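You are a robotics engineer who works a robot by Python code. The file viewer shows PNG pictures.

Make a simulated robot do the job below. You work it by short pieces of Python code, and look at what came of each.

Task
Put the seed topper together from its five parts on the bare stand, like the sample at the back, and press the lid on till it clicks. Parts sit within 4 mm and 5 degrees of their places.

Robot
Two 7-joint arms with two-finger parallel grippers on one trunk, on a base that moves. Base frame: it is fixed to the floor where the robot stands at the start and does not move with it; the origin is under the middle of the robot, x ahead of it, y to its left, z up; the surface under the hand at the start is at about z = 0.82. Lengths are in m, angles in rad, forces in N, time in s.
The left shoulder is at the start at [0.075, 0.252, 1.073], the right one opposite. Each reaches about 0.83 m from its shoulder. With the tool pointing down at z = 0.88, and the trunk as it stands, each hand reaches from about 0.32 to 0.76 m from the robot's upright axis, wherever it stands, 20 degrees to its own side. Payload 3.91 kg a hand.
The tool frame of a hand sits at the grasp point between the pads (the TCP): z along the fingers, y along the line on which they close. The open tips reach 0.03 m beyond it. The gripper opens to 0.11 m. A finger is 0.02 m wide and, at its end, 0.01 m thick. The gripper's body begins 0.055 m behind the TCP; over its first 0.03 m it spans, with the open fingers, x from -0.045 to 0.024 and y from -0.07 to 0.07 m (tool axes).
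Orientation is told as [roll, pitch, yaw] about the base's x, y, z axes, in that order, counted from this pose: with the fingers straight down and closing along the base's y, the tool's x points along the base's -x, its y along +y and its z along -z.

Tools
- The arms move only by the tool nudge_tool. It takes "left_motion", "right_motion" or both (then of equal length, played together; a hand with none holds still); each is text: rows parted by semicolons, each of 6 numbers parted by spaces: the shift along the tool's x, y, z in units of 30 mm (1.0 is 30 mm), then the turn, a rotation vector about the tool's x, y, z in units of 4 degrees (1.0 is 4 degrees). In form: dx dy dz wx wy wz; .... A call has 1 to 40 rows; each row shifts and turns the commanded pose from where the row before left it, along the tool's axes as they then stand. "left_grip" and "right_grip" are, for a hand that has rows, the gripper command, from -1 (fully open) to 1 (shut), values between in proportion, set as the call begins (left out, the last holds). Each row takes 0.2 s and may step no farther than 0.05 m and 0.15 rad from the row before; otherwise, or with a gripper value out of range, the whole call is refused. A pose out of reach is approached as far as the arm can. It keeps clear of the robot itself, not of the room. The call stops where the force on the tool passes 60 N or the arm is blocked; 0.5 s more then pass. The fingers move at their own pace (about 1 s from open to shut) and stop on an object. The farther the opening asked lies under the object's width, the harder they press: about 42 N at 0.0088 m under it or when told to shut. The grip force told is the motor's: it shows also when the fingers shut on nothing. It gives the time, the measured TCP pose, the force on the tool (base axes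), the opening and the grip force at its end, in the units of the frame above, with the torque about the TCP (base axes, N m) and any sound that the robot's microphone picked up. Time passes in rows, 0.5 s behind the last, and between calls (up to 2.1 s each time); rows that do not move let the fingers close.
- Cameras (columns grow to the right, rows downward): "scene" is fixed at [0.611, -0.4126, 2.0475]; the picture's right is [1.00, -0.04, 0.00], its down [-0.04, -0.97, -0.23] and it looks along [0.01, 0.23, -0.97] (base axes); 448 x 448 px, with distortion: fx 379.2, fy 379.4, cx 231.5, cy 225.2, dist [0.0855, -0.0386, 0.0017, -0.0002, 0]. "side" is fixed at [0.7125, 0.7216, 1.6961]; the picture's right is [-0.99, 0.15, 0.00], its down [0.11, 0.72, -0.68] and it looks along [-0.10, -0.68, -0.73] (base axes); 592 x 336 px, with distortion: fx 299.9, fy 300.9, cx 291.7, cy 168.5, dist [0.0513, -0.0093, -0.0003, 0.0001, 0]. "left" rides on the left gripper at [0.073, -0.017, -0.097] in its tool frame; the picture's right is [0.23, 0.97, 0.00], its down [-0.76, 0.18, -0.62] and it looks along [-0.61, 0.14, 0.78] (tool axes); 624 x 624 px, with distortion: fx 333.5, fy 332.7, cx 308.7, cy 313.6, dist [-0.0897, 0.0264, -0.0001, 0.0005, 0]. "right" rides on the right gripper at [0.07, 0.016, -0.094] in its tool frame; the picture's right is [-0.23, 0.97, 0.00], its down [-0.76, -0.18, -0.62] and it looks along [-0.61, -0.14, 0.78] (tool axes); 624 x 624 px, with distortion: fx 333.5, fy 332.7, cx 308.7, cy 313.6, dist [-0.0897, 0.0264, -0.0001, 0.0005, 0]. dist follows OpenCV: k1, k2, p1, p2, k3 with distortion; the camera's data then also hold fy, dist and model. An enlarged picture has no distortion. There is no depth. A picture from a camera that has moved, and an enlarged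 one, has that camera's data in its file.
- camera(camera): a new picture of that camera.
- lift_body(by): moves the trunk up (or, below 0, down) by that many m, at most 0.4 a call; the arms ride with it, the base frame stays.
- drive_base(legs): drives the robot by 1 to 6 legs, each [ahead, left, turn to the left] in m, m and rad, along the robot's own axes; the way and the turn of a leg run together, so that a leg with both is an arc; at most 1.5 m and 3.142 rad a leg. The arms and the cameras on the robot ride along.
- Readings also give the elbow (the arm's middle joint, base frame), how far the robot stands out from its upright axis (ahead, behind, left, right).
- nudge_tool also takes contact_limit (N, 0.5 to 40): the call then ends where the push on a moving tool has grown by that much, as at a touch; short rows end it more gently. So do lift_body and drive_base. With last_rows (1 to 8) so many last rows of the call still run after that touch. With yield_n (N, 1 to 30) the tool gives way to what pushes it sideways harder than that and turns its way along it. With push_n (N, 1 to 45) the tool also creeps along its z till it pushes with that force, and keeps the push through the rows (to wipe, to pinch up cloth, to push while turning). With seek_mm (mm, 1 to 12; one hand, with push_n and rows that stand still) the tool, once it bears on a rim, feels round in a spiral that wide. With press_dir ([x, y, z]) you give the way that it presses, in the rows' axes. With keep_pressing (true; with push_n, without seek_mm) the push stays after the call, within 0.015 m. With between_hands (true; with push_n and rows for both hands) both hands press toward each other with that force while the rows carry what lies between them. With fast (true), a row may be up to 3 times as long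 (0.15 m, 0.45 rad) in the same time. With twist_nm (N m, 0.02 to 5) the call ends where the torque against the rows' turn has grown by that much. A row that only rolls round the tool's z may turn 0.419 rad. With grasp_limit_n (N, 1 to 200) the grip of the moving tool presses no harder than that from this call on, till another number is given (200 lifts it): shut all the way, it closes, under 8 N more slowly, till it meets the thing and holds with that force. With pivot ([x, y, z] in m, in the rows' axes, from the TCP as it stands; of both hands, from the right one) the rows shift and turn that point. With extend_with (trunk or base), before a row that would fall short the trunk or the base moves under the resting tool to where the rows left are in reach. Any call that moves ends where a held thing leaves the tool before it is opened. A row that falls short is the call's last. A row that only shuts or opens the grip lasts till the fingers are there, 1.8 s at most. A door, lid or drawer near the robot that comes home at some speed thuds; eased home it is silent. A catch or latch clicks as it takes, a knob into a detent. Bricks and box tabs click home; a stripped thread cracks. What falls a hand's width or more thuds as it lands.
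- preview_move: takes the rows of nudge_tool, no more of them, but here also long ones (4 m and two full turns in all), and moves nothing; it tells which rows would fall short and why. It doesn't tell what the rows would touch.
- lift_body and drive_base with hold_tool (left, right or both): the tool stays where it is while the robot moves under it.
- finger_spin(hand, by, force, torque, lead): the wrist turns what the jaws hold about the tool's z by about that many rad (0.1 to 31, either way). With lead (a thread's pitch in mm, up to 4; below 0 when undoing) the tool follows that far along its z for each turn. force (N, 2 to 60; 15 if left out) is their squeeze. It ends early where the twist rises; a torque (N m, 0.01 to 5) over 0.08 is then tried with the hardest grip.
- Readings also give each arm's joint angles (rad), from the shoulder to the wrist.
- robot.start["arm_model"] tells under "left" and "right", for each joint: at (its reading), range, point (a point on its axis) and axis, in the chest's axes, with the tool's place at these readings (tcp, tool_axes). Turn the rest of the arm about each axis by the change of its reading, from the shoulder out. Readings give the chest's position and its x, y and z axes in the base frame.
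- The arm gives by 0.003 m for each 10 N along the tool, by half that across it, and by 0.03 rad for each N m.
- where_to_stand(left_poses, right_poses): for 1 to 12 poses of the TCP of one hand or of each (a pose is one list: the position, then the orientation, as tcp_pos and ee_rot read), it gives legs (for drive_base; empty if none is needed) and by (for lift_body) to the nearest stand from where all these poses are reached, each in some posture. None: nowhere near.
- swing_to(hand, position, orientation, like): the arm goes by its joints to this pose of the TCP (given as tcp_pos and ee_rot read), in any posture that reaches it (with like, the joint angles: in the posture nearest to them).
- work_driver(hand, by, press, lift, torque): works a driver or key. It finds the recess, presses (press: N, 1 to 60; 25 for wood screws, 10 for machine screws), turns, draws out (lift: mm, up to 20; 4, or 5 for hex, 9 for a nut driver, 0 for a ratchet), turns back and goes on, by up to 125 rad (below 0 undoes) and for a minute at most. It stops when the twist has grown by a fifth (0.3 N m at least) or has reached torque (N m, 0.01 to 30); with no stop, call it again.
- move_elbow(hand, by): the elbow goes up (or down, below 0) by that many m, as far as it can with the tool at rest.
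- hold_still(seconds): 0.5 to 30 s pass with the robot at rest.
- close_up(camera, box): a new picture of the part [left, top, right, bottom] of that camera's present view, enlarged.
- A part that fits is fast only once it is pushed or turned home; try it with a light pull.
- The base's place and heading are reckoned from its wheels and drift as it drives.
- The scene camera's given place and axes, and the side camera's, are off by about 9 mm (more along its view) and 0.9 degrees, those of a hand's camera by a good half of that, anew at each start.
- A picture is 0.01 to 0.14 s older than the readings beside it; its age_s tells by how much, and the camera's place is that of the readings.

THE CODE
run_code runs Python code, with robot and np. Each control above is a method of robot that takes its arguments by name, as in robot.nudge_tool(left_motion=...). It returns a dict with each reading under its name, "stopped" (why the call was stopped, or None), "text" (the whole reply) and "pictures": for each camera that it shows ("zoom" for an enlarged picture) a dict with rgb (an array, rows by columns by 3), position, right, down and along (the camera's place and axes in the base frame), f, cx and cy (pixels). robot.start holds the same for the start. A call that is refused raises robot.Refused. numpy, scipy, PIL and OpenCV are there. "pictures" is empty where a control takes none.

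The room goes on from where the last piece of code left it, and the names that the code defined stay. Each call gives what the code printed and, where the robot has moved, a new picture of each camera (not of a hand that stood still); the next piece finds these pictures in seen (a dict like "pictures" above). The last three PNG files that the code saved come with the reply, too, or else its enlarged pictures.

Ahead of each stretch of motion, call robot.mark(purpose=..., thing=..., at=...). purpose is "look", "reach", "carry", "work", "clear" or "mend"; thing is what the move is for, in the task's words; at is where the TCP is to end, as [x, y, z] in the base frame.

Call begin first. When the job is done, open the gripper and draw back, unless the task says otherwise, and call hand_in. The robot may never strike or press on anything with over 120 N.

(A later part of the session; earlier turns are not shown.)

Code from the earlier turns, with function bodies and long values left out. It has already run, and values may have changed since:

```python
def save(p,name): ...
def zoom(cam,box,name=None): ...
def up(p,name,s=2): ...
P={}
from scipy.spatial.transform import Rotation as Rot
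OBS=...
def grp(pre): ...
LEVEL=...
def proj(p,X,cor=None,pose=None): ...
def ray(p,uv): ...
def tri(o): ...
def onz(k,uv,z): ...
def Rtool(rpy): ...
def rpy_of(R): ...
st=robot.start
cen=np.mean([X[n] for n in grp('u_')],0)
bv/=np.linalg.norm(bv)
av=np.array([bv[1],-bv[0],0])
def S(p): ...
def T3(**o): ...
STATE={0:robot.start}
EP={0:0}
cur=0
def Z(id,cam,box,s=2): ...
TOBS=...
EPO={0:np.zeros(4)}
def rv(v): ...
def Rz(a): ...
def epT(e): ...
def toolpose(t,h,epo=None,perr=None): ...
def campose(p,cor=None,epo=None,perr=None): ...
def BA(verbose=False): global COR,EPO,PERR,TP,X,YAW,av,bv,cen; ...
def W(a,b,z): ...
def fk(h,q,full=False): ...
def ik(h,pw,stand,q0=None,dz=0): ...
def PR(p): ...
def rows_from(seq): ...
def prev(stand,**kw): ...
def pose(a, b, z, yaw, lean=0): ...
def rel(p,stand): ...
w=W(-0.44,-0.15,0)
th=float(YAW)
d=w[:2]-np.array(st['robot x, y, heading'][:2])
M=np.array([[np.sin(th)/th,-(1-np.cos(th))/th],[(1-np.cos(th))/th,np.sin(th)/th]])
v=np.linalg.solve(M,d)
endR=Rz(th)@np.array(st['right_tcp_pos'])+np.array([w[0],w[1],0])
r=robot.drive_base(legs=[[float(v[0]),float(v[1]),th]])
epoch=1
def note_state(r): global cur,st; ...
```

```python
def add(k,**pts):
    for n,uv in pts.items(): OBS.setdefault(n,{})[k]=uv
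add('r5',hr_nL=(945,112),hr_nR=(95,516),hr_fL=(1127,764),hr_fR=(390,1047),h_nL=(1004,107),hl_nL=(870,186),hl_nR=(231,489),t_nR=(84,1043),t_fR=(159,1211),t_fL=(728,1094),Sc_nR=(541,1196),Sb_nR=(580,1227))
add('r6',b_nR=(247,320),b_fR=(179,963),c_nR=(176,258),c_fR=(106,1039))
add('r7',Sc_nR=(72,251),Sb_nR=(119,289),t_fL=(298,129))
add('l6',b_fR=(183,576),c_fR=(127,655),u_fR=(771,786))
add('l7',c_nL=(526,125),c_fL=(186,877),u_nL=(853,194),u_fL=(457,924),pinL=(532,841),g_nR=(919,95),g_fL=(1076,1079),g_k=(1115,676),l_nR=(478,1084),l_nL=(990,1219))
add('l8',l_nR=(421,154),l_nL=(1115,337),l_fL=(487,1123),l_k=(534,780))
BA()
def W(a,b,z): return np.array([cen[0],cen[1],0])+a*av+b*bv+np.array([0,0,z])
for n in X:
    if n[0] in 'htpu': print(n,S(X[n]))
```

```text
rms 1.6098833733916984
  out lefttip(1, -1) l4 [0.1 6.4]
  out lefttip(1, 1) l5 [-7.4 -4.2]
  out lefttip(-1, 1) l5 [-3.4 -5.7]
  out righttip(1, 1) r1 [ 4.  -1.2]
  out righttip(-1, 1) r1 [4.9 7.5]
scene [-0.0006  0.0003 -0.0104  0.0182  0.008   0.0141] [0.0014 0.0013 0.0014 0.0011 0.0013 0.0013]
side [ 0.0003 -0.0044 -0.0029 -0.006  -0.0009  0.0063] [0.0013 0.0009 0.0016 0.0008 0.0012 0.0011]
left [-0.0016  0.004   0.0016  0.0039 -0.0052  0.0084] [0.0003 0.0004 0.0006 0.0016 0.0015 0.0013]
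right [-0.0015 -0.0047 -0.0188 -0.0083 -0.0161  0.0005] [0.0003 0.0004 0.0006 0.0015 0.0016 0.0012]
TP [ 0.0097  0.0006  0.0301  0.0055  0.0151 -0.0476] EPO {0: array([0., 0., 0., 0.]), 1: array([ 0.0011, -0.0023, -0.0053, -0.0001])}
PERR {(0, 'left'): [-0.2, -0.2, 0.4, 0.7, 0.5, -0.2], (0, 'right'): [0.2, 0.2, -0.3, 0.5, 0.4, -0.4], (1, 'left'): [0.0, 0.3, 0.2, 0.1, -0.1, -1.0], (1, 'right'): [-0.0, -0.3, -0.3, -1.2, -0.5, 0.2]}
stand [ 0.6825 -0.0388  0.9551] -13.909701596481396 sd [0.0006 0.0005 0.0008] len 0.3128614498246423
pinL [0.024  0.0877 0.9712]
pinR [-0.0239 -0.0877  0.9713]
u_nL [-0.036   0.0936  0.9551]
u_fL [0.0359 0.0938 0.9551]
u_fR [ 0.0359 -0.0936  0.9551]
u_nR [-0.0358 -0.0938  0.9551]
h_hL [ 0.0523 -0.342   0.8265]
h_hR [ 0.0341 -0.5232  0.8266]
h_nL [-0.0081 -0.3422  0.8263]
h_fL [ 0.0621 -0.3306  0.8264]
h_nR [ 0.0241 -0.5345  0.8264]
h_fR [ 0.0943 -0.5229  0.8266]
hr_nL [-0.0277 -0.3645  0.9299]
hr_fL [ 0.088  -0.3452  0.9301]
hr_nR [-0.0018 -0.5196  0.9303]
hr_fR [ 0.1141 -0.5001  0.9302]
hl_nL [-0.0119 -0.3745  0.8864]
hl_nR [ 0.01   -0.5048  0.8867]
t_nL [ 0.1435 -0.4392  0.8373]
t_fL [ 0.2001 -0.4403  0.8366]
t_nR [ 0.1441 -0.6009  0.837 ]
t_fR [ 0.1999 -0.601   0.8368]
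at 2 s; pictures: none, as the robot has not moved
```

```python
from scipy.spatial.transform import Slerp
def to_read(T,R):
    Re,te=epT(EPO[epoch]); return Re.T@(T-te),Re.T@R
def now(h): return np.array(st[h+'_tcp_pos']),Rtool(st[h+'_ee_rot'])
def G(w): return float(1-2*w/0.11)
def dense(wps,blend=0.04,n=60):
    # corner-rounded polyline; returns parameter u (waypoint index) and points
    Ts=[w[0] for w in wps]; us=[];ps=[]; m=len(Ts)-1
    L=[np.linalg.norm(Ts[i+1]-Ts[i])+1e-9 for i in range(m)]
    def pt(u): i=min(int(u),m-1); return Ts[i]+(Ts[i+1]-Ts[i])*(u-i)
    u0=0
    for i in range(1,m+1):
        f0=min(0.5,blend/L[i-1]) if i<m else 0; 
        for u in np.linspace(u0,i-f0,n): us.append(u); ps.append(pt(u))
        if i<m:
            f1=min(0.5,blend/L[i]); A,B=pt(i-f0),pt(i+f1)
            for t in np.linspace(0,1,n): us.append(i-f0+t*(f0+f1)); ps.append((1-t)**2*A+2*t*(1-t)*Ts[i]+t*t*B)
            u0=i+f1
    return np.array(us),np.array(ps)
def plan(wps,v=0.042,wv=0.125,n=None,blend=0.04):
    us,ps=dense(wps,blend); sl=Slerp(np.arange(len(wps)),Rot.from_matrix([w[1] for w in wps])); rs=sl(np.clip(us,0,len(wps)-1))
    c=np.maximum(np.linalg.norm(np.diff(ps,axis=0),axis=1)/v,(rs[:-1].inv()*rs[1:]).magnitude()/wv)+1e-9; s=np.concatenate([[0],np.cumsum(c)])
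    def prof(n):
        k=np.arange(n); return np.minimum(1,np.minimum((k+0.8)/2.2,(n-1-k+0.6)/2.4))
    if n is None:
        n=2
        while prof(n).sum()<s[-1]: n+=1
    q=np.concatenate([[0],np.cumsum(prof(n))]); q*=s[-1]/q[-1]
    uu=np.interp(q,s,us); pp=np.stack([np.interp(q,s,ps[:,i]) for i in range(3)],1); rr=sl(np.clip(uu,0,len(wps)-1)).as_matrix()
    return list(zip(pp,rr))
def tgt(p): return to_read(*(PR(p) if not isinstance(p,tuple) else p))
def mark(purpose,thing,p): robot.mark(purpose=purpose,thing=thing,at=[round(float(x),4) for x in tgt(p)[0]])
def report(r,hs):
    print('stopped:',r['stopped'],'clock',r['clock'])
    for h in hs:
        T,R=toolpose(cur,h); e=np.degrees(rpy_of(R)); e[2]-=np.degrees(YAW)
        print(h,'S',S(T),'rpy',e.round(2),'F',r[h+'_wrist_force'],'M',r[h+'_moment'],'w',r[h+'_width'],'gf',r[h+'_gripper_force'],'q',r[h+'_joint angles'],'elbow',S(r[h+'_elbow']))
    ex=[l for l in r['text'].split('\n') if not l.startswith(('left_','right_','clock','trunk travel','robot x','stands','chest'))]
    if ex: print(ex)
def go(left=None,right=None,v=0.042,wv=0.125,blend=0.04,still=0,dry=False,**kw):
    wp={h:[now(h)]+[tgt(p) for p in L] for h,L in(('left',left),('right',right)) if L is not None}
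    n=max(len(plan(w,v,wv,None,blend))-1 for w in wp.values())
    args={}
    for h,w in wp.items():
        seq=plan(w,v,wv,n,blend); args[h+'_motion']=rows_from(seq+[seq[-1]]*still)
    pv=robot.preview_move(**args)['text']; print(n,'rows;',pv)
    if dry or 'every row' not in pv: return None
    r=robot.nudge_tool(**args,**kw); note_state(r); report(r,wp); return r
tc=np.mean([S(X[n]) for n in grp('t_')],0); print('tray',tc)
TOFF=-0.030
pr=pose(tc[0],tc[1]+TOFF,0.95,90); pl=pose(-0.1195,0.3293,0.96,90)
mark('reach','green sieve tray (left hand: toward the roller)',pr)
r=go(right=[pose(tc[0]-0.005,tc[1]+TOFF+0.004,1.03,90),pr],left=[pose(-0.08,0.26,1.03,70),pl],blend=0.06,left_grip=G(0.062),right_grip=G(0.076))
```

```text
tray [ 0.1719 -0.5203  0.8369]
17 rows; every row is in reach
stopped: None clock 6.0
left S [-0.1217  0.3295  0.9613] rpy [ 0.23 -0.11 90.09] F [-0.5, -0.5, 0.3] M [-0.01, 0.01, 0.01] w 0.062 gf 0.2 q [2.491, 1.778, -1.618, 2.225, -1.435, 1.869, -1.098] elbow [-0.397   0.4355  1.0599]
right S [ 0.1707 -0.5513  0.9513] rpy [ 0.23  0.   89.98] F [-0.1, -0.5, 0.2] M [-0.02, 0.01, 0.01] w 0.0759 gf 0.0 q [2.33, 0.853, -1.712, 1.227, 1.695, -1.635, -1.206] elbow [-0.1244 -0.6286  1.1187]
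["left joints allow a turn about the tool's z of: [1.92, -4.014]", "right joints allow a turn about the tool's z of: [4.189, -1.745]"]
at 6 s; pictures: scene, right, left, side
```

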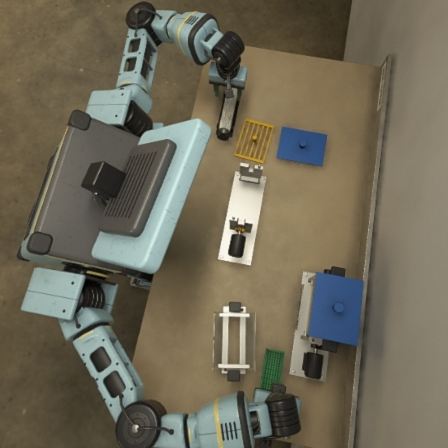

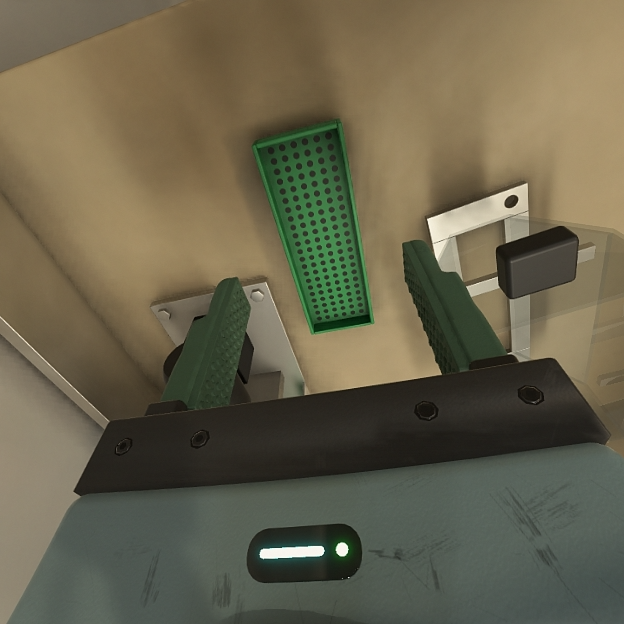

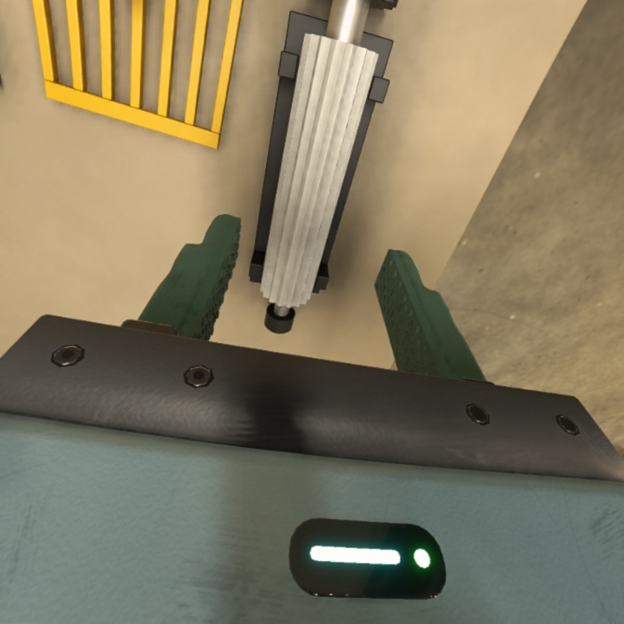

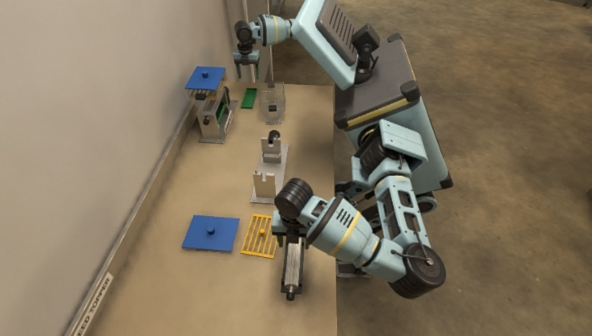

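```python
Z('r8','right',[195,110,435,350]); Z('r9','right',[415,170,615,370]); Z('d10','side',[200,55,299,111]);
```

```text
at 6 s; pictures: r8.png, r9.png, d10.png
```

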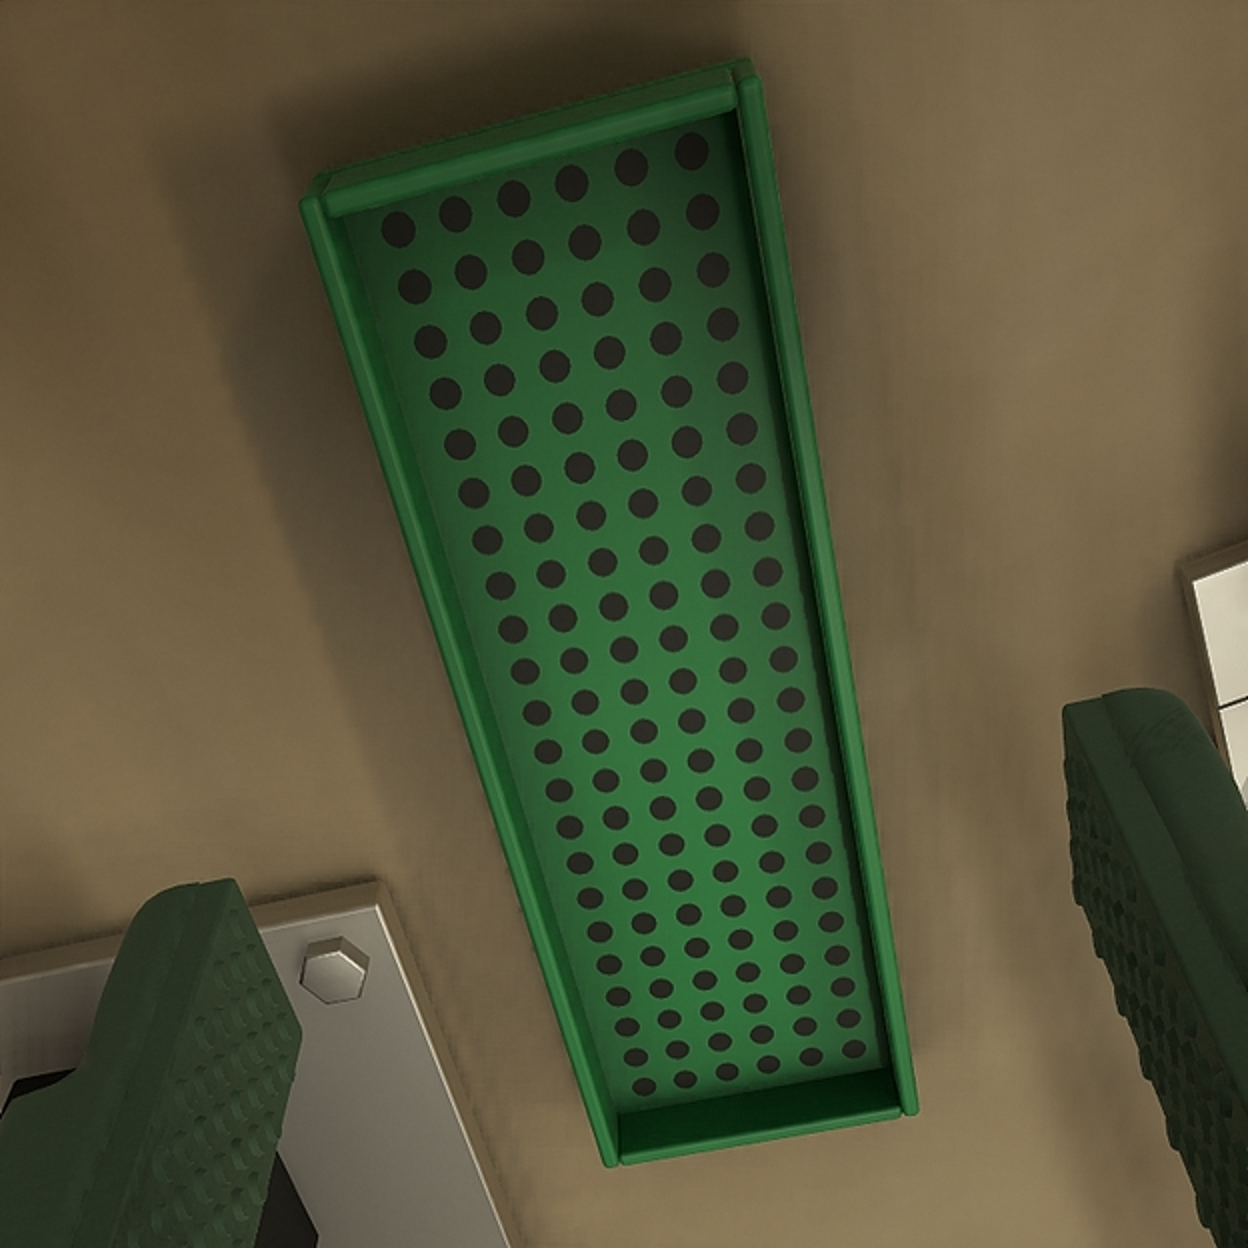

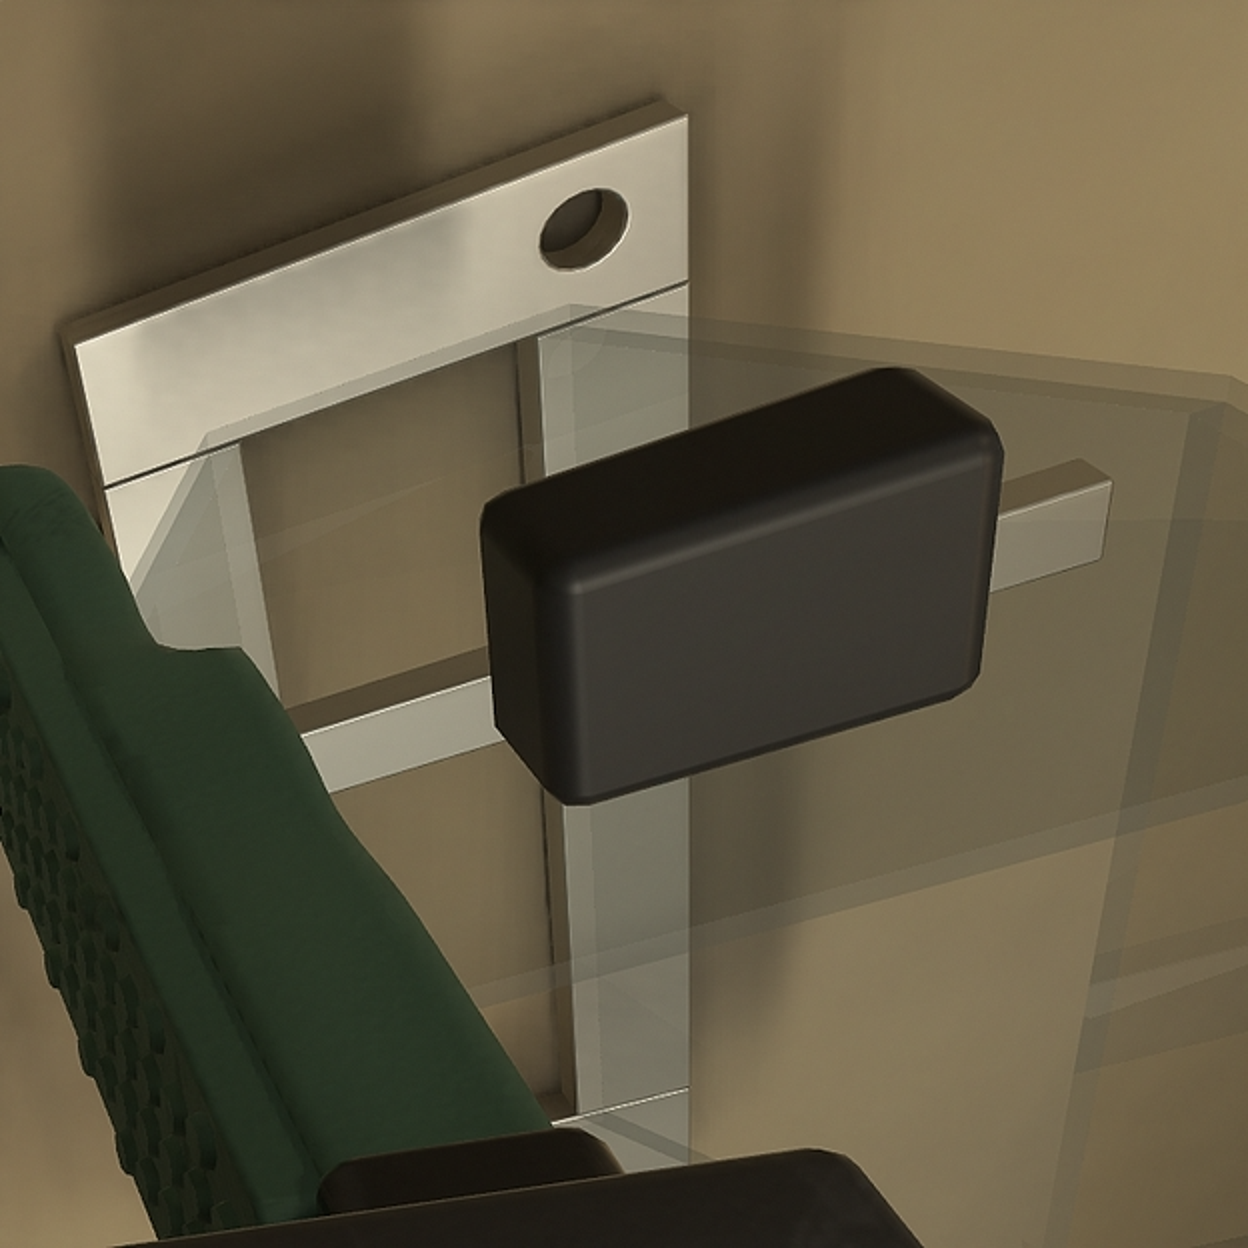

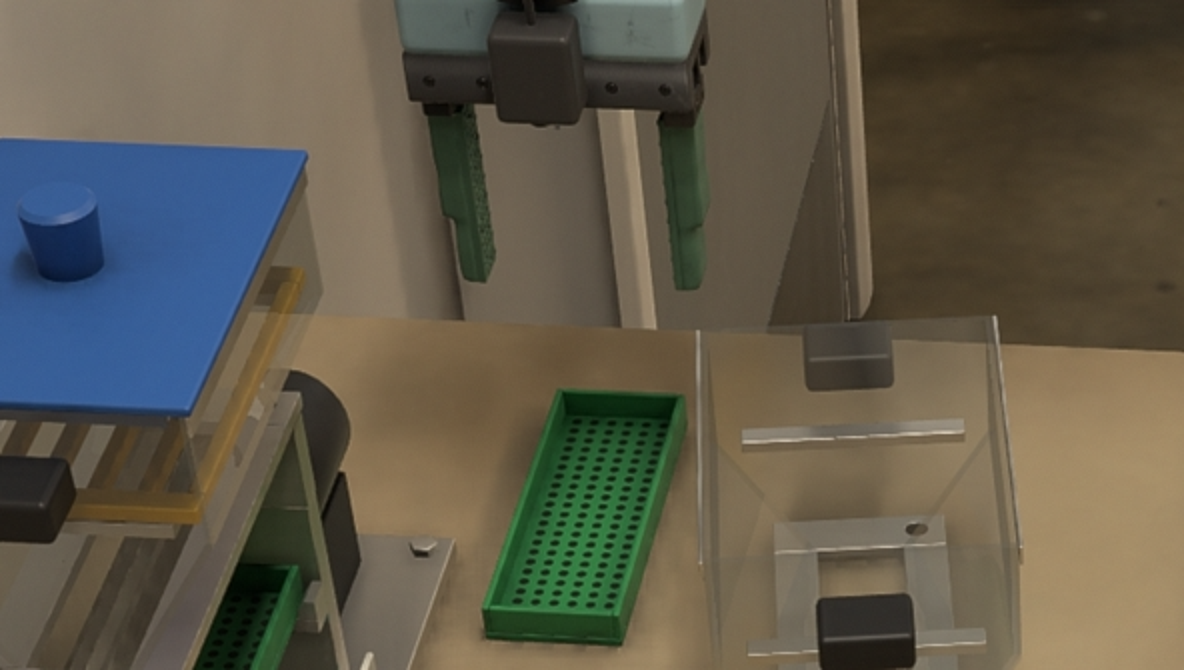

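```python
Z('l9','left',[30,0,250,220]); Z('l10','left',[265,0,415,150]); Z('l11','left',[205,170,405,370]);
```

```text
at 6 s; pictures: l9.png, l10.png, l11.png
```

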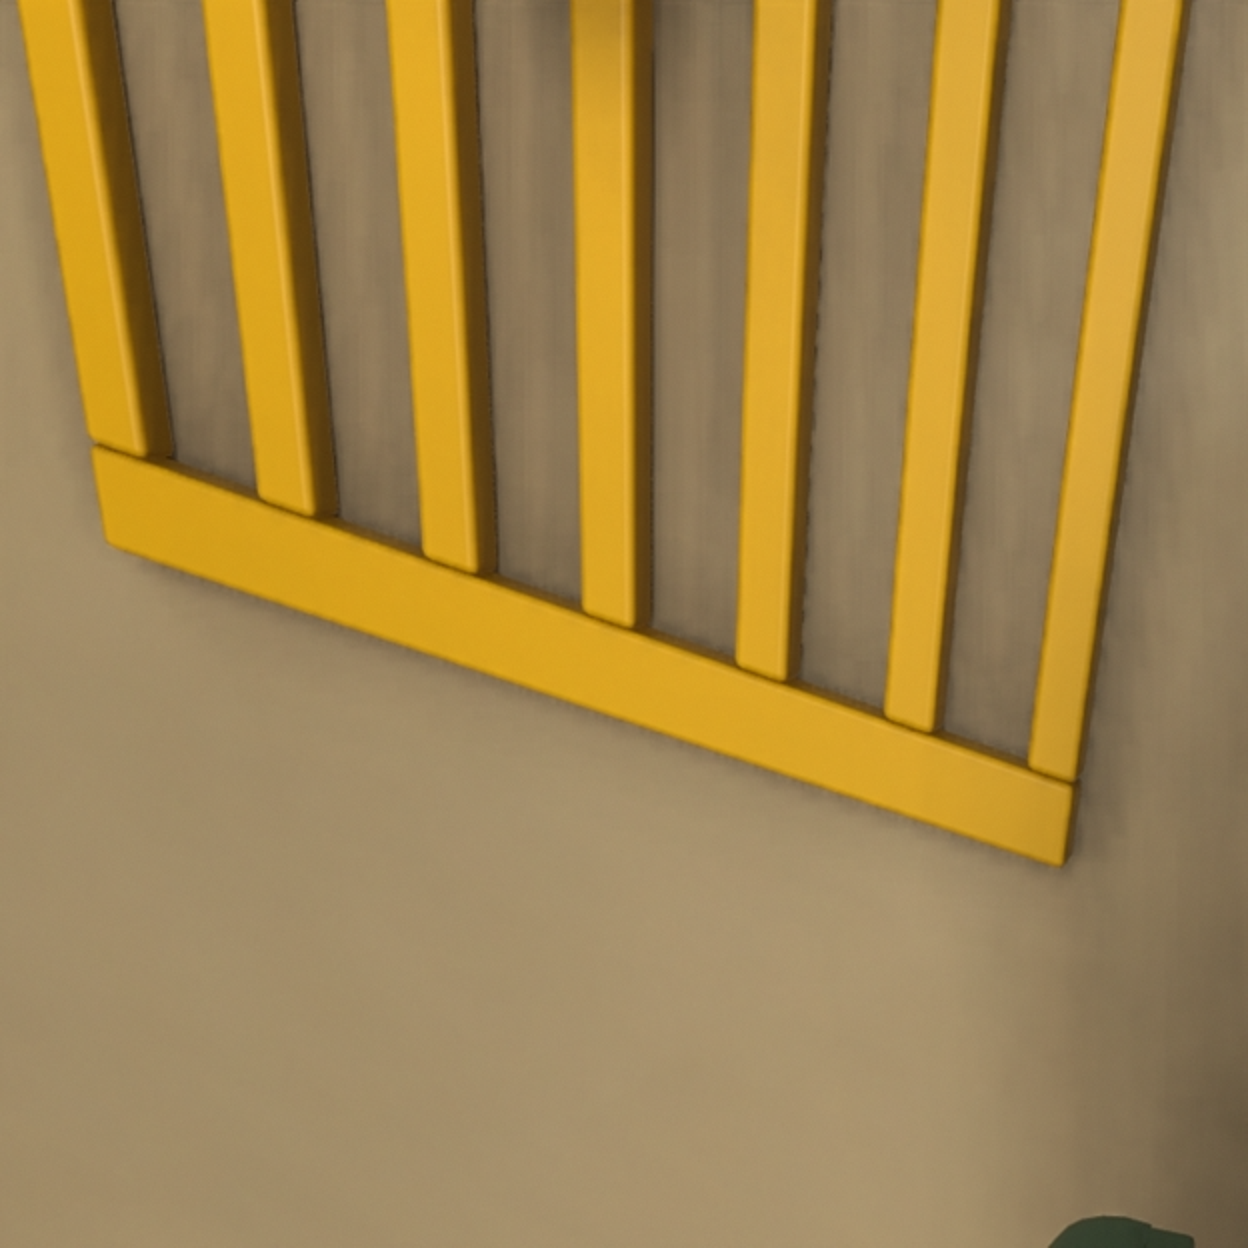

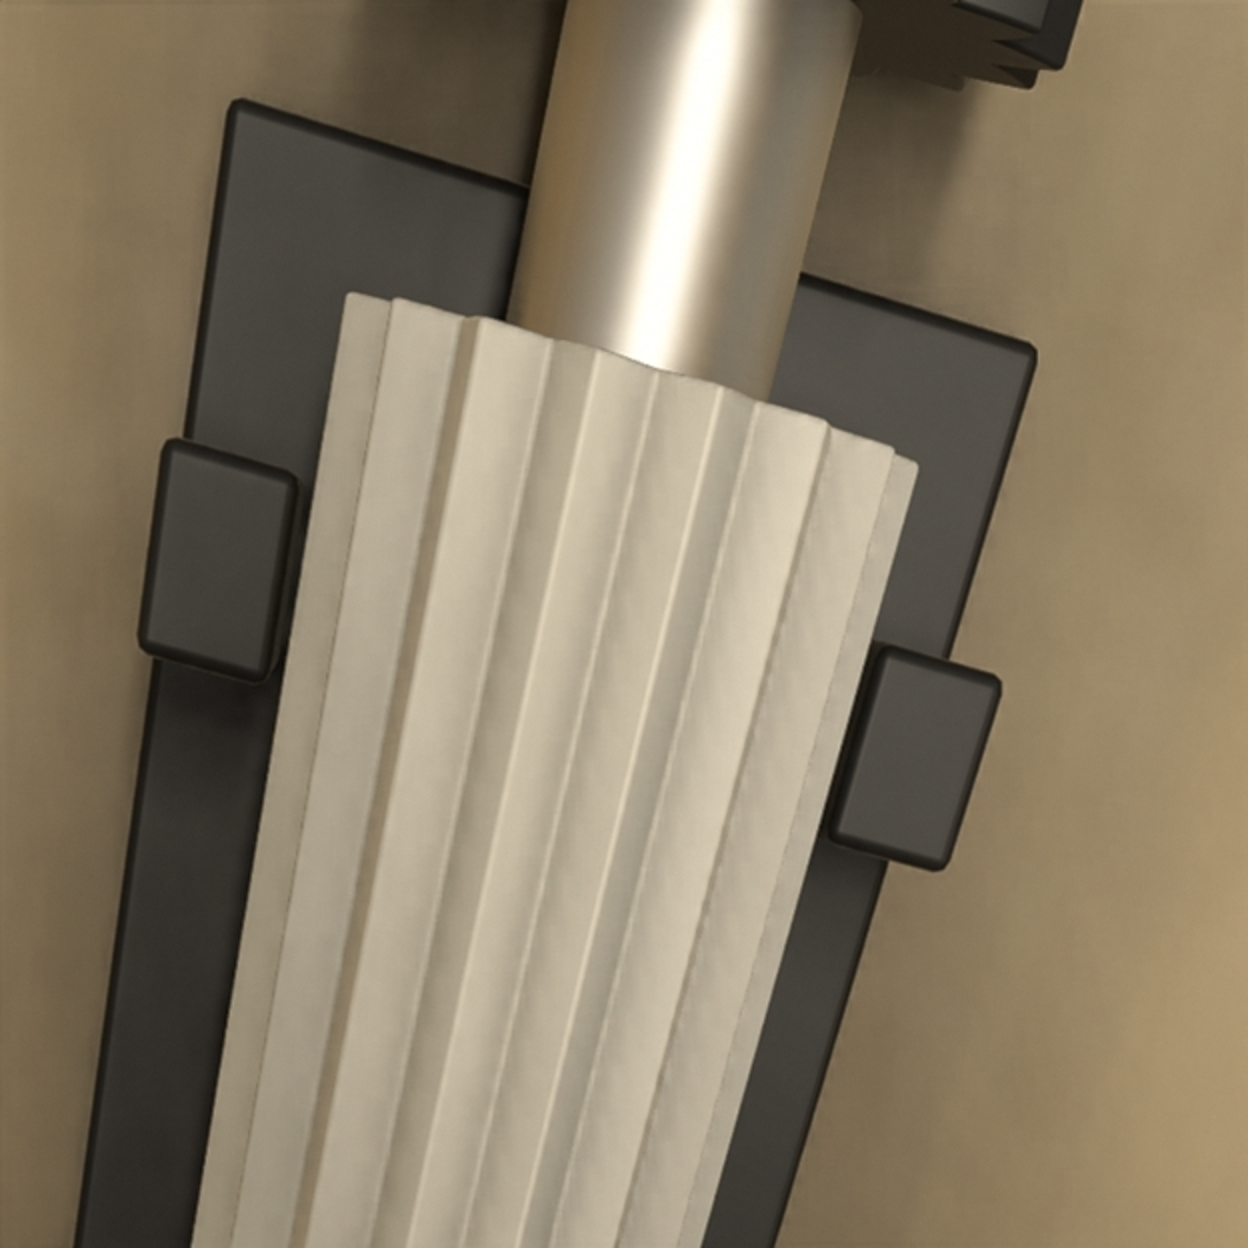

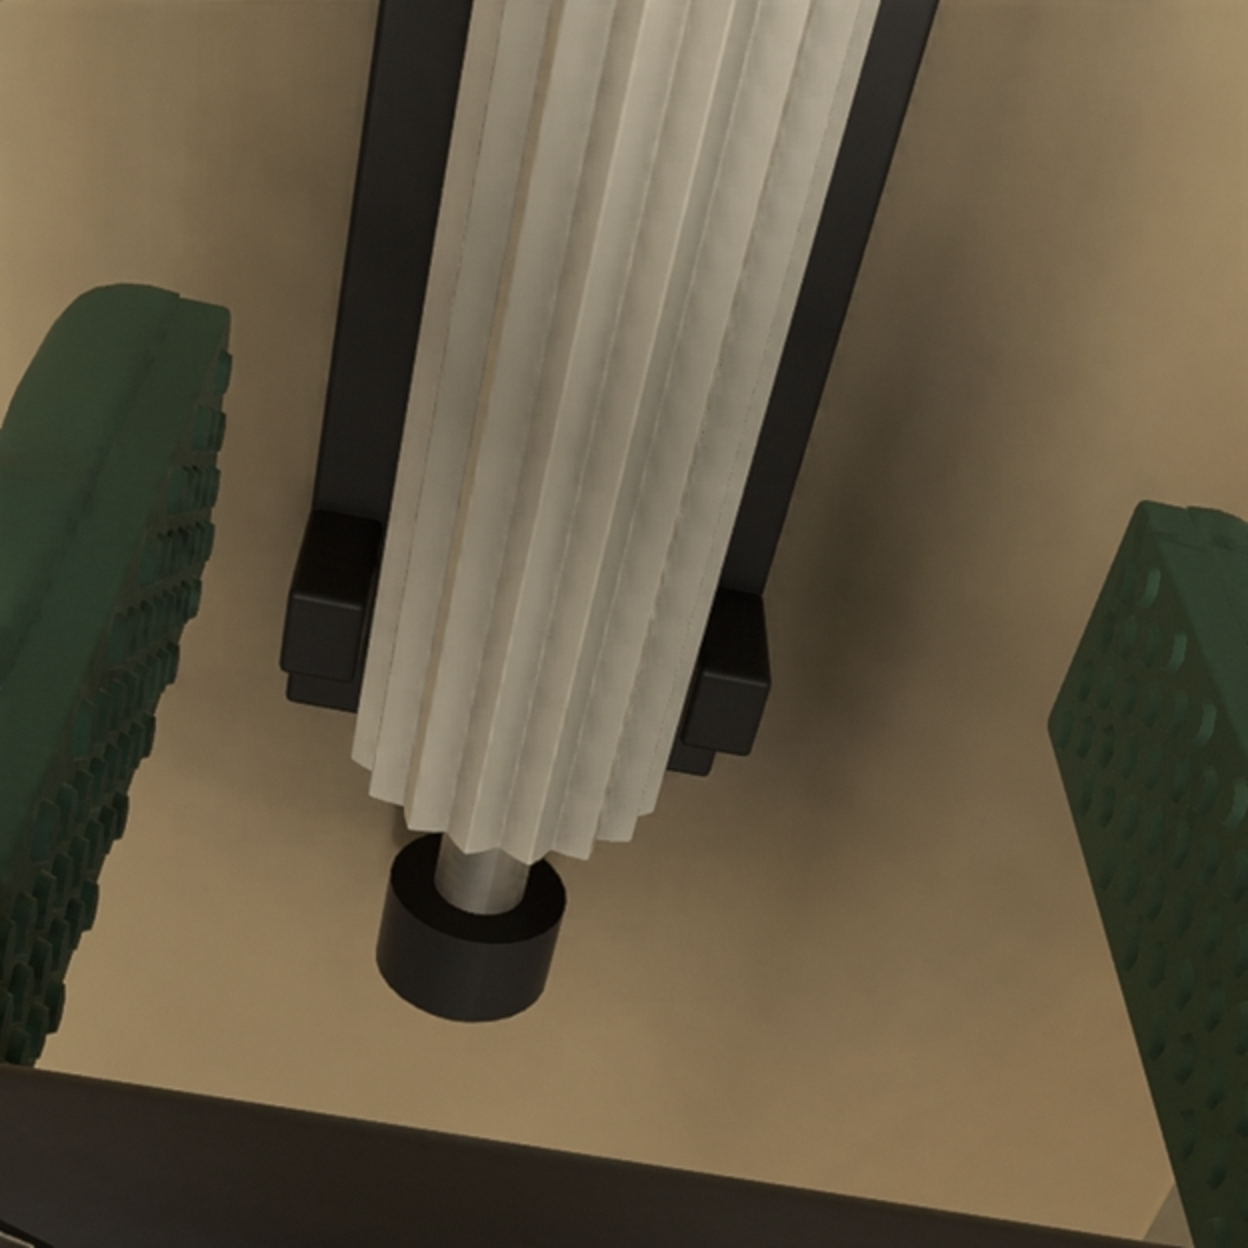

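```python
add('s5',td_nL=(208,141),td_fL=(346,169),td_nR=(117,707),td_fR=(258,736))
add('r8',td_nR=(691,151),td_fR=(398,229),td_nL=(853,1049),td_fL=(643,1086),Sc_nR=(378,906),Sb_nR=(333,977),t_fR=(300,201),t_nR=(761,77),t_fL=(604,1168),t_nL=(919,1114))
add('r5',td_fR=(179,1157),td_fL=(692,1052))
add('r9',h_hR=(584,229),h_nR=(688,115),h_fR=(75,345),hl_nR=(1102,558))
add('l9',g_fL=(107,544),g_nL=(1064,866))
add('l10',k_fR=(219,558),k_nR=(915,758)); add('l11',k_fL=(323,637),k_nL=(727,712)); add('l5',k_nR=(218,244),k_nL=(1092,671))
add('d6',k_fR=(526,149),k_nR=(660,158),k_fL=(490,488),k_nL=(637,500)); add('s6',k_fR=(476,655),k_nR=(308,624),k_fL=(558,271),k_nL=(393,240))
LEVEL+= [grp('td_'),grp('k_')]
TOBS+=[('d10','right','tip',-1,-1,(486,281)),('d10','right','tip',-1,1,(677,289)),('r8','right','tip',1,-1,(233,877)),('r8','right','tip',-1,-1,(303,1031)),('r8','right','tip',1,1,(1062,706)),
('l11','left','tip',1,-1,(231,307)),('l11','left','tip',1,1,(1141,499)),('l11','left','tip',-1,1,(1046,724))]
BA()
for n in X:
    if n[0] in 'tkpu': print(n,S(X[n]))
def rect(pre,XX=None):
    XX=X if XX is None else XX
    q={s:S(XX[pre+s]) for s in('nL','fL','nR','fR')}; c=np.mean(list(q.values()),0)
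    L=(q['nL']+q['fL']-q['nR']-q['fR'])/2; Wd=(q['fL']+q['fR']-q['nL']-q['nR'])/2
    return c,np.degrees(np.arctan2(-L[0],L[1])),np.degrees(np.arctan2(Wd[1],Wd[0])),np.linalg.norm(L),np.linalg.norm(Wd)
for pre in('t_','td_','k_','g_','l_','h_','hr_','u_','c_'): print(pre,rect(pre))
for z in(0.843,0.845,0.847): print(z,[S(onz(k,uv,z)) for k,uv in(('l10',(346,293)),('l10',(919,464)),('l11',(352,759)),('l11',(655,811)),('l11',(478,885)))])
```

```text
rms 4.721738218261161
  out t_nL d4 [-2.8  3.8]
  out lefttip(-1, -1) l4 [-1.2 -5.2]
  out lefttip(1, 1) l5 [-10.8 -14.2]
  out lefttip(-1, 1) l5 [ -6.  -14.5]
  out righttip(-1, -1) r4 [ 4.2 -0.8]
  out righttip(1, 1) r1 [13.3 -5.7]
  out righttip(-1, 1) r1 [13.8  4.5]
  out righttip(-1, -1) d10 [-2.5  4.3]
  out righttip(-1, 1) d10 [-6.6  3.3]
  out righttip(1, -1) r8 [-9.5  7.5]
  out righttip(-1, -1) r8 [-9.6  7.5]
  out righttip(1, 1) r8 [-28.5  10.2]
  out lefttip(1, -1) l11 [25.8 31.1]
  out lefttip(1, 1) l11 [ 6.5 21.6]
  out lefttip(-1, 1) l11 [ 9.3 18.9]
scene [-0.0012  0.0007 -0.0104  0.0184  0.009   0.0144] [0.0012 0.0011 0.0009 0.0009 0.0011 0.0011]
side [ 0.0002 -0.0054 -0.0042 -0.0073 -0.001   0.0066] [0.0012 0.0009 0.001  0.0007 0.0011 0.001 ]
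left [-0.0014  0.0042  0.002   0.0041 -0.0057  0.01  ] [0.0003 0.0004 0.0005 0.0014 0.0013 0.0011]
right [-0.0018 -0.0046 -0.0179 -0.0076 -0.016   0.0013] [0.0003 0.0004 0.0006 0.0014 0.0013 0.001 ]
TP [ 0.0097  0.0004  0.0301  0.0055  0.0151 -0.0474] EPO {0: array([0., 0., 0., 0.]), 1: array([ 0.0011, -0.0024, -0.0046, -0.0002])}
PERR {(0, 'left'): [-0.1, -0.3, 0.4, 0.8, 0.9, 0.4], (0, 'right'): [0.1, 0.3, -0.1, 0.5, 0.3, -0.2], (1, 'left'): [-0.0, 0.1, 0.0, -0.2, -0.4, -0.7], (1, 'right'): [-0.3, -0.3, -0.2, -1.2, -0.6, -0.1], (2, 'left'): [-0.0, 0.1, -0.1, 0.1, 0.3, -0.3], (2, 'right'): [0.3, 0.1, -0.2, -0.5, 0.2, -0.3]}
stand [ 0.683  -0.0388  0.9546] -13.938580079278807 sd [0.0005 0.0005 0.0007] len 0.31311522368453737
pinL [0.024  0.0878 0.9707]
pinR [-0.024  -0.0878  0.9707]
u_nL [-0.036   0.0937  0.9546]
u_fL [0.0359 0.0938 0.9546]
u_fR [ 0.0359 -0.0936  0.9545]
u_nR [-0.0359 -0.0939  0.9546]
t_nL [ 0.1443 -0.4397  0.8356]
t_fL [ 0.2006 -0.4404  0.8354]
t_nR [ 0.1441 -0.6012  0.8358]
t_fR [ 0.2    -0.6014  0.8355]
td_nL [ 0.1537 -0.448   0.8244]
td_fL [ 0.1918 -0.4482  0.8244]
td_nR [ 0.1532 -0.5936  0.8244]
td_fR [ 0.1911 -0.5938  0.8245]
k_fR [-0.095   0.2643  0.8471]
k_nR [-0.1453  0.2645  0.8471]
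k_fL [-0.0948  0.3943  0.8471]
k_nL [-0.1453  0.3944  0.8471]
t_ (array([ 0.1722, -0.5207,  0.8356]), np.float64(-0.14363395820581568), np.float64(-0.503997941649851), np.float64(0.1612667359787871), np.float64(0.056116472051714356))
td_ (array([ 0.1724, -0.5209,  0.8244]), np.float64(-0.24461111459967874), np.float64(-0.26023063609994657), np.float64(0.1455481691979373), np.float64(0.03799615996416883))
k_ (array([-0.1201,  0.3294,  0.8471]), np.float64(-0.038740066297206305), np.float64(-0.19886611445476052), np.float64(0.1299247326003339), np.float64(0.05041511877306525))
g_ (array([-0.0104,  0.241 ,  0.8251]), np.float64(-5.44569669784676), np.float64(-5.389929559090938), np.float64(0.1488128531532082), np.float64(0.10714337862733836))
l_ (array([0.1576, 0.2483, 0.8304]), np.float64(-0.8145690618932816), np.float64(-0.6965489902222867), np.float64(0.12100281136398379), np.float64(0.1610297461753986))
h_ (array([ 0.0432, -0.4327,  0.8255]), np.float64(9.501107252232273), np.float64(9.447490537832193), np.float64(0.19495551715505713), np.float64(0.07119492359755746))
hr_ (array([ 0.0432, -0.4326,  0.9293]), np.float64(9.522214719398256), np.float64(9.529719691624042), np.float64(0.15721123146033109), np.float64(0.11751909288895222))
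u_ (array([-0.    ,  0.    ,  0.9546]), np.float64(0.023036624943290278), np.float64(0.14028135765849944), np.float64(0.18751620147859333), np.float64(0.07184991043768339))
c_ (array([ 0.    , -0.0424,  0.8276]), np.float64(0.031232627779352096), np.float64(0.10343514399419065), np.float64(0.31311280060165325), np.float64(0.1083569627090221))
0.843 [array([-0.1005,  0.249 ,  0.843 ]), array([-0.1405,  0.249 ,  0.843 ]), array([-0.1005,  0.4143,  0.843 ]), array([-0.1405,  0.414 ,  0.843 ]), array([-0.1198,  0.4312,  0.843 ])]
0.845 [array([-0.1005,  0.2491,  0.845 ]), array([-0.1402,  0.2491,  0.845 ]), array([-0.1005,  0.4129,  0.845 ]), array([-0.1402,  0.4126,  0.845 ]), array([-0.1197,  0.4297,  0.845 ])]
0.847 [array([-0.1005,  0.2492,  0.847 ]), array([-0.1399,  0.2492,  0.847 ]), array([-0.1005,  0.4115,  0.847 ]), array([-0.1399,  0.4112,  0.847 ]), array([-0.1195,  0.4281,  0.847 ])]
at 6 s; pictures: none, as the robot has not moved
```

```python
for k,h,ty,sx,sy,uv in TOBS:
    if ty!='tip': continue
    t=P[k]['t']; T,R=toolpose(t,h); C,d=ray(P[k],uv); C=R.T@(C-T); d=R.T@d
    x=sx*0.0097; p=C+d*(x-C[0])/d[0]; p2=C+d*(0.03-C[2])/d[2]
    print(k,h,sx,sy,STATE[t][h+'_width']/2,p,p2)
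```

```text
l4 left 1 -1 0.05505 [ 0.0097 -0.0553  0.0302] [ 0.0098 -0.0553  0.03  ]
l4 left -1 -1 0.05505 [-0.0097 -0.0553  0.0298] [-0.0098 -0.0554  0.03  ]
l5 left 1 1 0.05505 [0.0097 0.0555 0.0289] [0.0092 0.0561 0.03  ]
l5 left -1 1 0.05505 [-0.0097  0.0554  0.0291] [-0.0102  0.056   0.03  ]
r3 right 1 -1 0.0551 [ 0.0097 -0.0555  0.0299] [ 0.0097 -0.0555  0.03  ]
r3 right -1 -1 0.0551 [-0.0097 -0.0557  0.0302] [-0.0096 -0.0556  0.03  ]
r4 right 1 -1 0.0551 [ 0.0097 -0.0554  0.0299] [ 0.0097 -0.0555  0.03  ]
r4 right -1 -1 0.0551 [-0.0097 -0.0557  0.0302] [-0.0096 -0.0556  0.03  ]
r1 right 1 1 0.0551 [0.0097 0.0549 0.0298] [0.0096 0.0549 0.03  ]
r1 right -1 1 0.0551 [-0.0097  0.0551  0.0307] [-0.0092  0.0548  0.03  ]
d8 right -1 -1 0.0551 [-0.0097 -0.0572  0.0316] [-0.0105 -0.0541  0.03  ]
d8 right 1 -1 0.0551 [ 0.0097 -0.0565  0.0312] [ 0.009  -0.0541  0.03  ]
d9 left -1 -1 0.05505 [-0.0097 -0.0546  0.0292] [-0.0095 -0.0555  0.03  ]
d10 right -1 -1 0.03795 [-0.0097 -0.037   0.0281] [-0.0066 -0.0379  0.03  ]
d10 right -1 1 0.03795 [-0.0097  0.0412  0.0285] [-0.0072  0.0407  0.03  ]
r8 right 1 -1 0.03795 [ 0.0097 -0.0375  0.0311] [ 0.0103 -0.0371  0.03  ]
r8 right -1 -1 0.03795 [-0.0097 -0.0375  0.0312] [-0.0089 -0.037   0.03  ]
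r8 right 1 1 0.03795 [0.0097 0.041  0.0308] [0.0101 0.0408 0.03  ]
l11 left 1 -1 0.031 [ 0.0097 -0.0337  0.0341] [ 0.0115 -0.0333  0.03  ]
l11 left 1 1 0.031 [0.0097 0.0316 0.0334] [0.0112 0.0303 0.03  ]
l11 left -1 1 0.031 [-0.0097  0.0311  0.0327] [-0.0081  0.0301  0.03  ]
at 6 s; pictures: none, as the robot has not moved
```

```python
TOBS=[o for o in TOBS if P[o[0]]['t']==0]
BA()
tc,ty,_,_,_=rect('td_'); print(tc,ty, 'table',T3(d2=(719,539),l2=(1004,174),r2=(568,181)))
pg=pose(tc[0],tc[1]+TOFF,0.8545,90+ty)
mark('reach','green sieve tray',pg)
r=go(right=[pg],v=0.028)
Zr='0 0 0 0 0 0'
def grip(hs,w,n=3,**kw):
    a={}
    for h in hs: a[h+'_motion']='; '.join([Zr]*n); a[h+'_grip']=G(w)
    r=robot.nudge_tool(**a,**kw); note_state(r); report(r,hs); return r
if r and not r['stopped'] and np.linalg.norm(r['right_wrist_force'])<4:
    r=grip(['right'],0,n=1,grasp_limit_n=20)
    Z('r10','right',[150,0,520,370]); Z('d11','side',[200,65,299,121])
```

```text
rms 1.7430605262891896
  out t_nL d4 [-2.9  3.9]
  out lefttip(1, -1) l4 [0.1 7.2]
  out lefttip(1, 1) l5 [-6.7 -7.8]
  out lefttip(-1, 1) l5 [-2.  -9.2]
  out righttip(1, 1) r1 [ 5.6 -2.9]
  out righttip(-1, 1) r1 [6.9 5.6]
scene [-0.0014  0.0003 -0.0104  0.018   0.009   0.0146] [0.0012 0.0011 0.0009 0.0009 0.0011 0.0011]
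side [ 0.0002 -0.0052 -0.0037 -0.0069 -0.0009  0.0068] [0.0012 0.0009 0.001  0.0007 0.0011 0.001 ]
left [-0.0015  0.004   0.0019  0.004  -0.0059  0.0098] [0.0003 0.0004 0.0006 0.0014 0.0013 0.0011]
right [-0.0015 -0.0046 -0.0184 -0.0076 -0.0162  0.0015] [0.0003 0.0004 0.0006 0.0014 0.0013 0.0011]
TP [ 0.0097  0.0005  0.0301  0.0055  0.0153 -0.0477] EPO {0: array([0., 0., 0., 0.]), 1: array([ 0.001 , -0.0023, -0.0043, -0.0002])}
PERR {(0, 'left'): [-0.1, -0.2, 0.5, 0.9, 0.7, 0.3], (0, 'right'): [0.1, 0.2, -0.2, 0.1, 0.1, -0.2], (1, 'left'): [0.1, 0.1, 0.2, -0.1, -0.4, -1.2], (1, 'right'): [-0.3, -0.4, -0.2, -1.7, -0.3, -0.4], (2, 'left'): [-0.1, 0.0, 0.0, -0.0, 0.3, -0.6], (2, 'right'): [0.4, 0.3, -0.3, -0.1, 1.0, -0.1]}
stand [ 0.6827 -0.0389  0.9548] -13.948123862554407 sd [0.0005 0.0005 0.0007] len 0.31297394604400713
[ 0.1724 -0.5208  0.8249] -0.2321841575015724 table (array([-0.0543,  0.1143,  0.8198]), [[0.1, -0.0], [0.7, -1.4], [-0.3, 1.2]])
6 rows; every row is in reach
stopped: None clock 7.6
right S [ 0.1737 -0.5507  0.8542] rpy [-0.23 -0.06 90.08] F [-0.6, -0.2, 0.3] M [0.01, -0.01, 0.02] w 0.0759 gf 0.1 q [2.178, 0.859, -1.759, 1.241, 1.653, -1.442, -1.201] elbow [-0.1231 -0.6309  1.0787]
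["right joints allow a turn about the tool's z of: [4.189, -1.745]"]
stopped: None clock 9.2
right S [ 0.1738 -0.5507  0.8543] rpy [-0.34 -0.23 90.08] F [-0.6, 0.8, 0.2] M [0.03, 0.04, -0.01] w 0.0559 gf 19.9 q [2.178, 0.859, -1.758, 1.241, 1.653, -1.442, -1.199] elbow [-0.1231 -0.6309  1.0787]
["right joints allow a turn about the tool's z of: [4.189, -1.745]"]
at 9 s; pictures: scene, right, side, r10.png, d11.png
```

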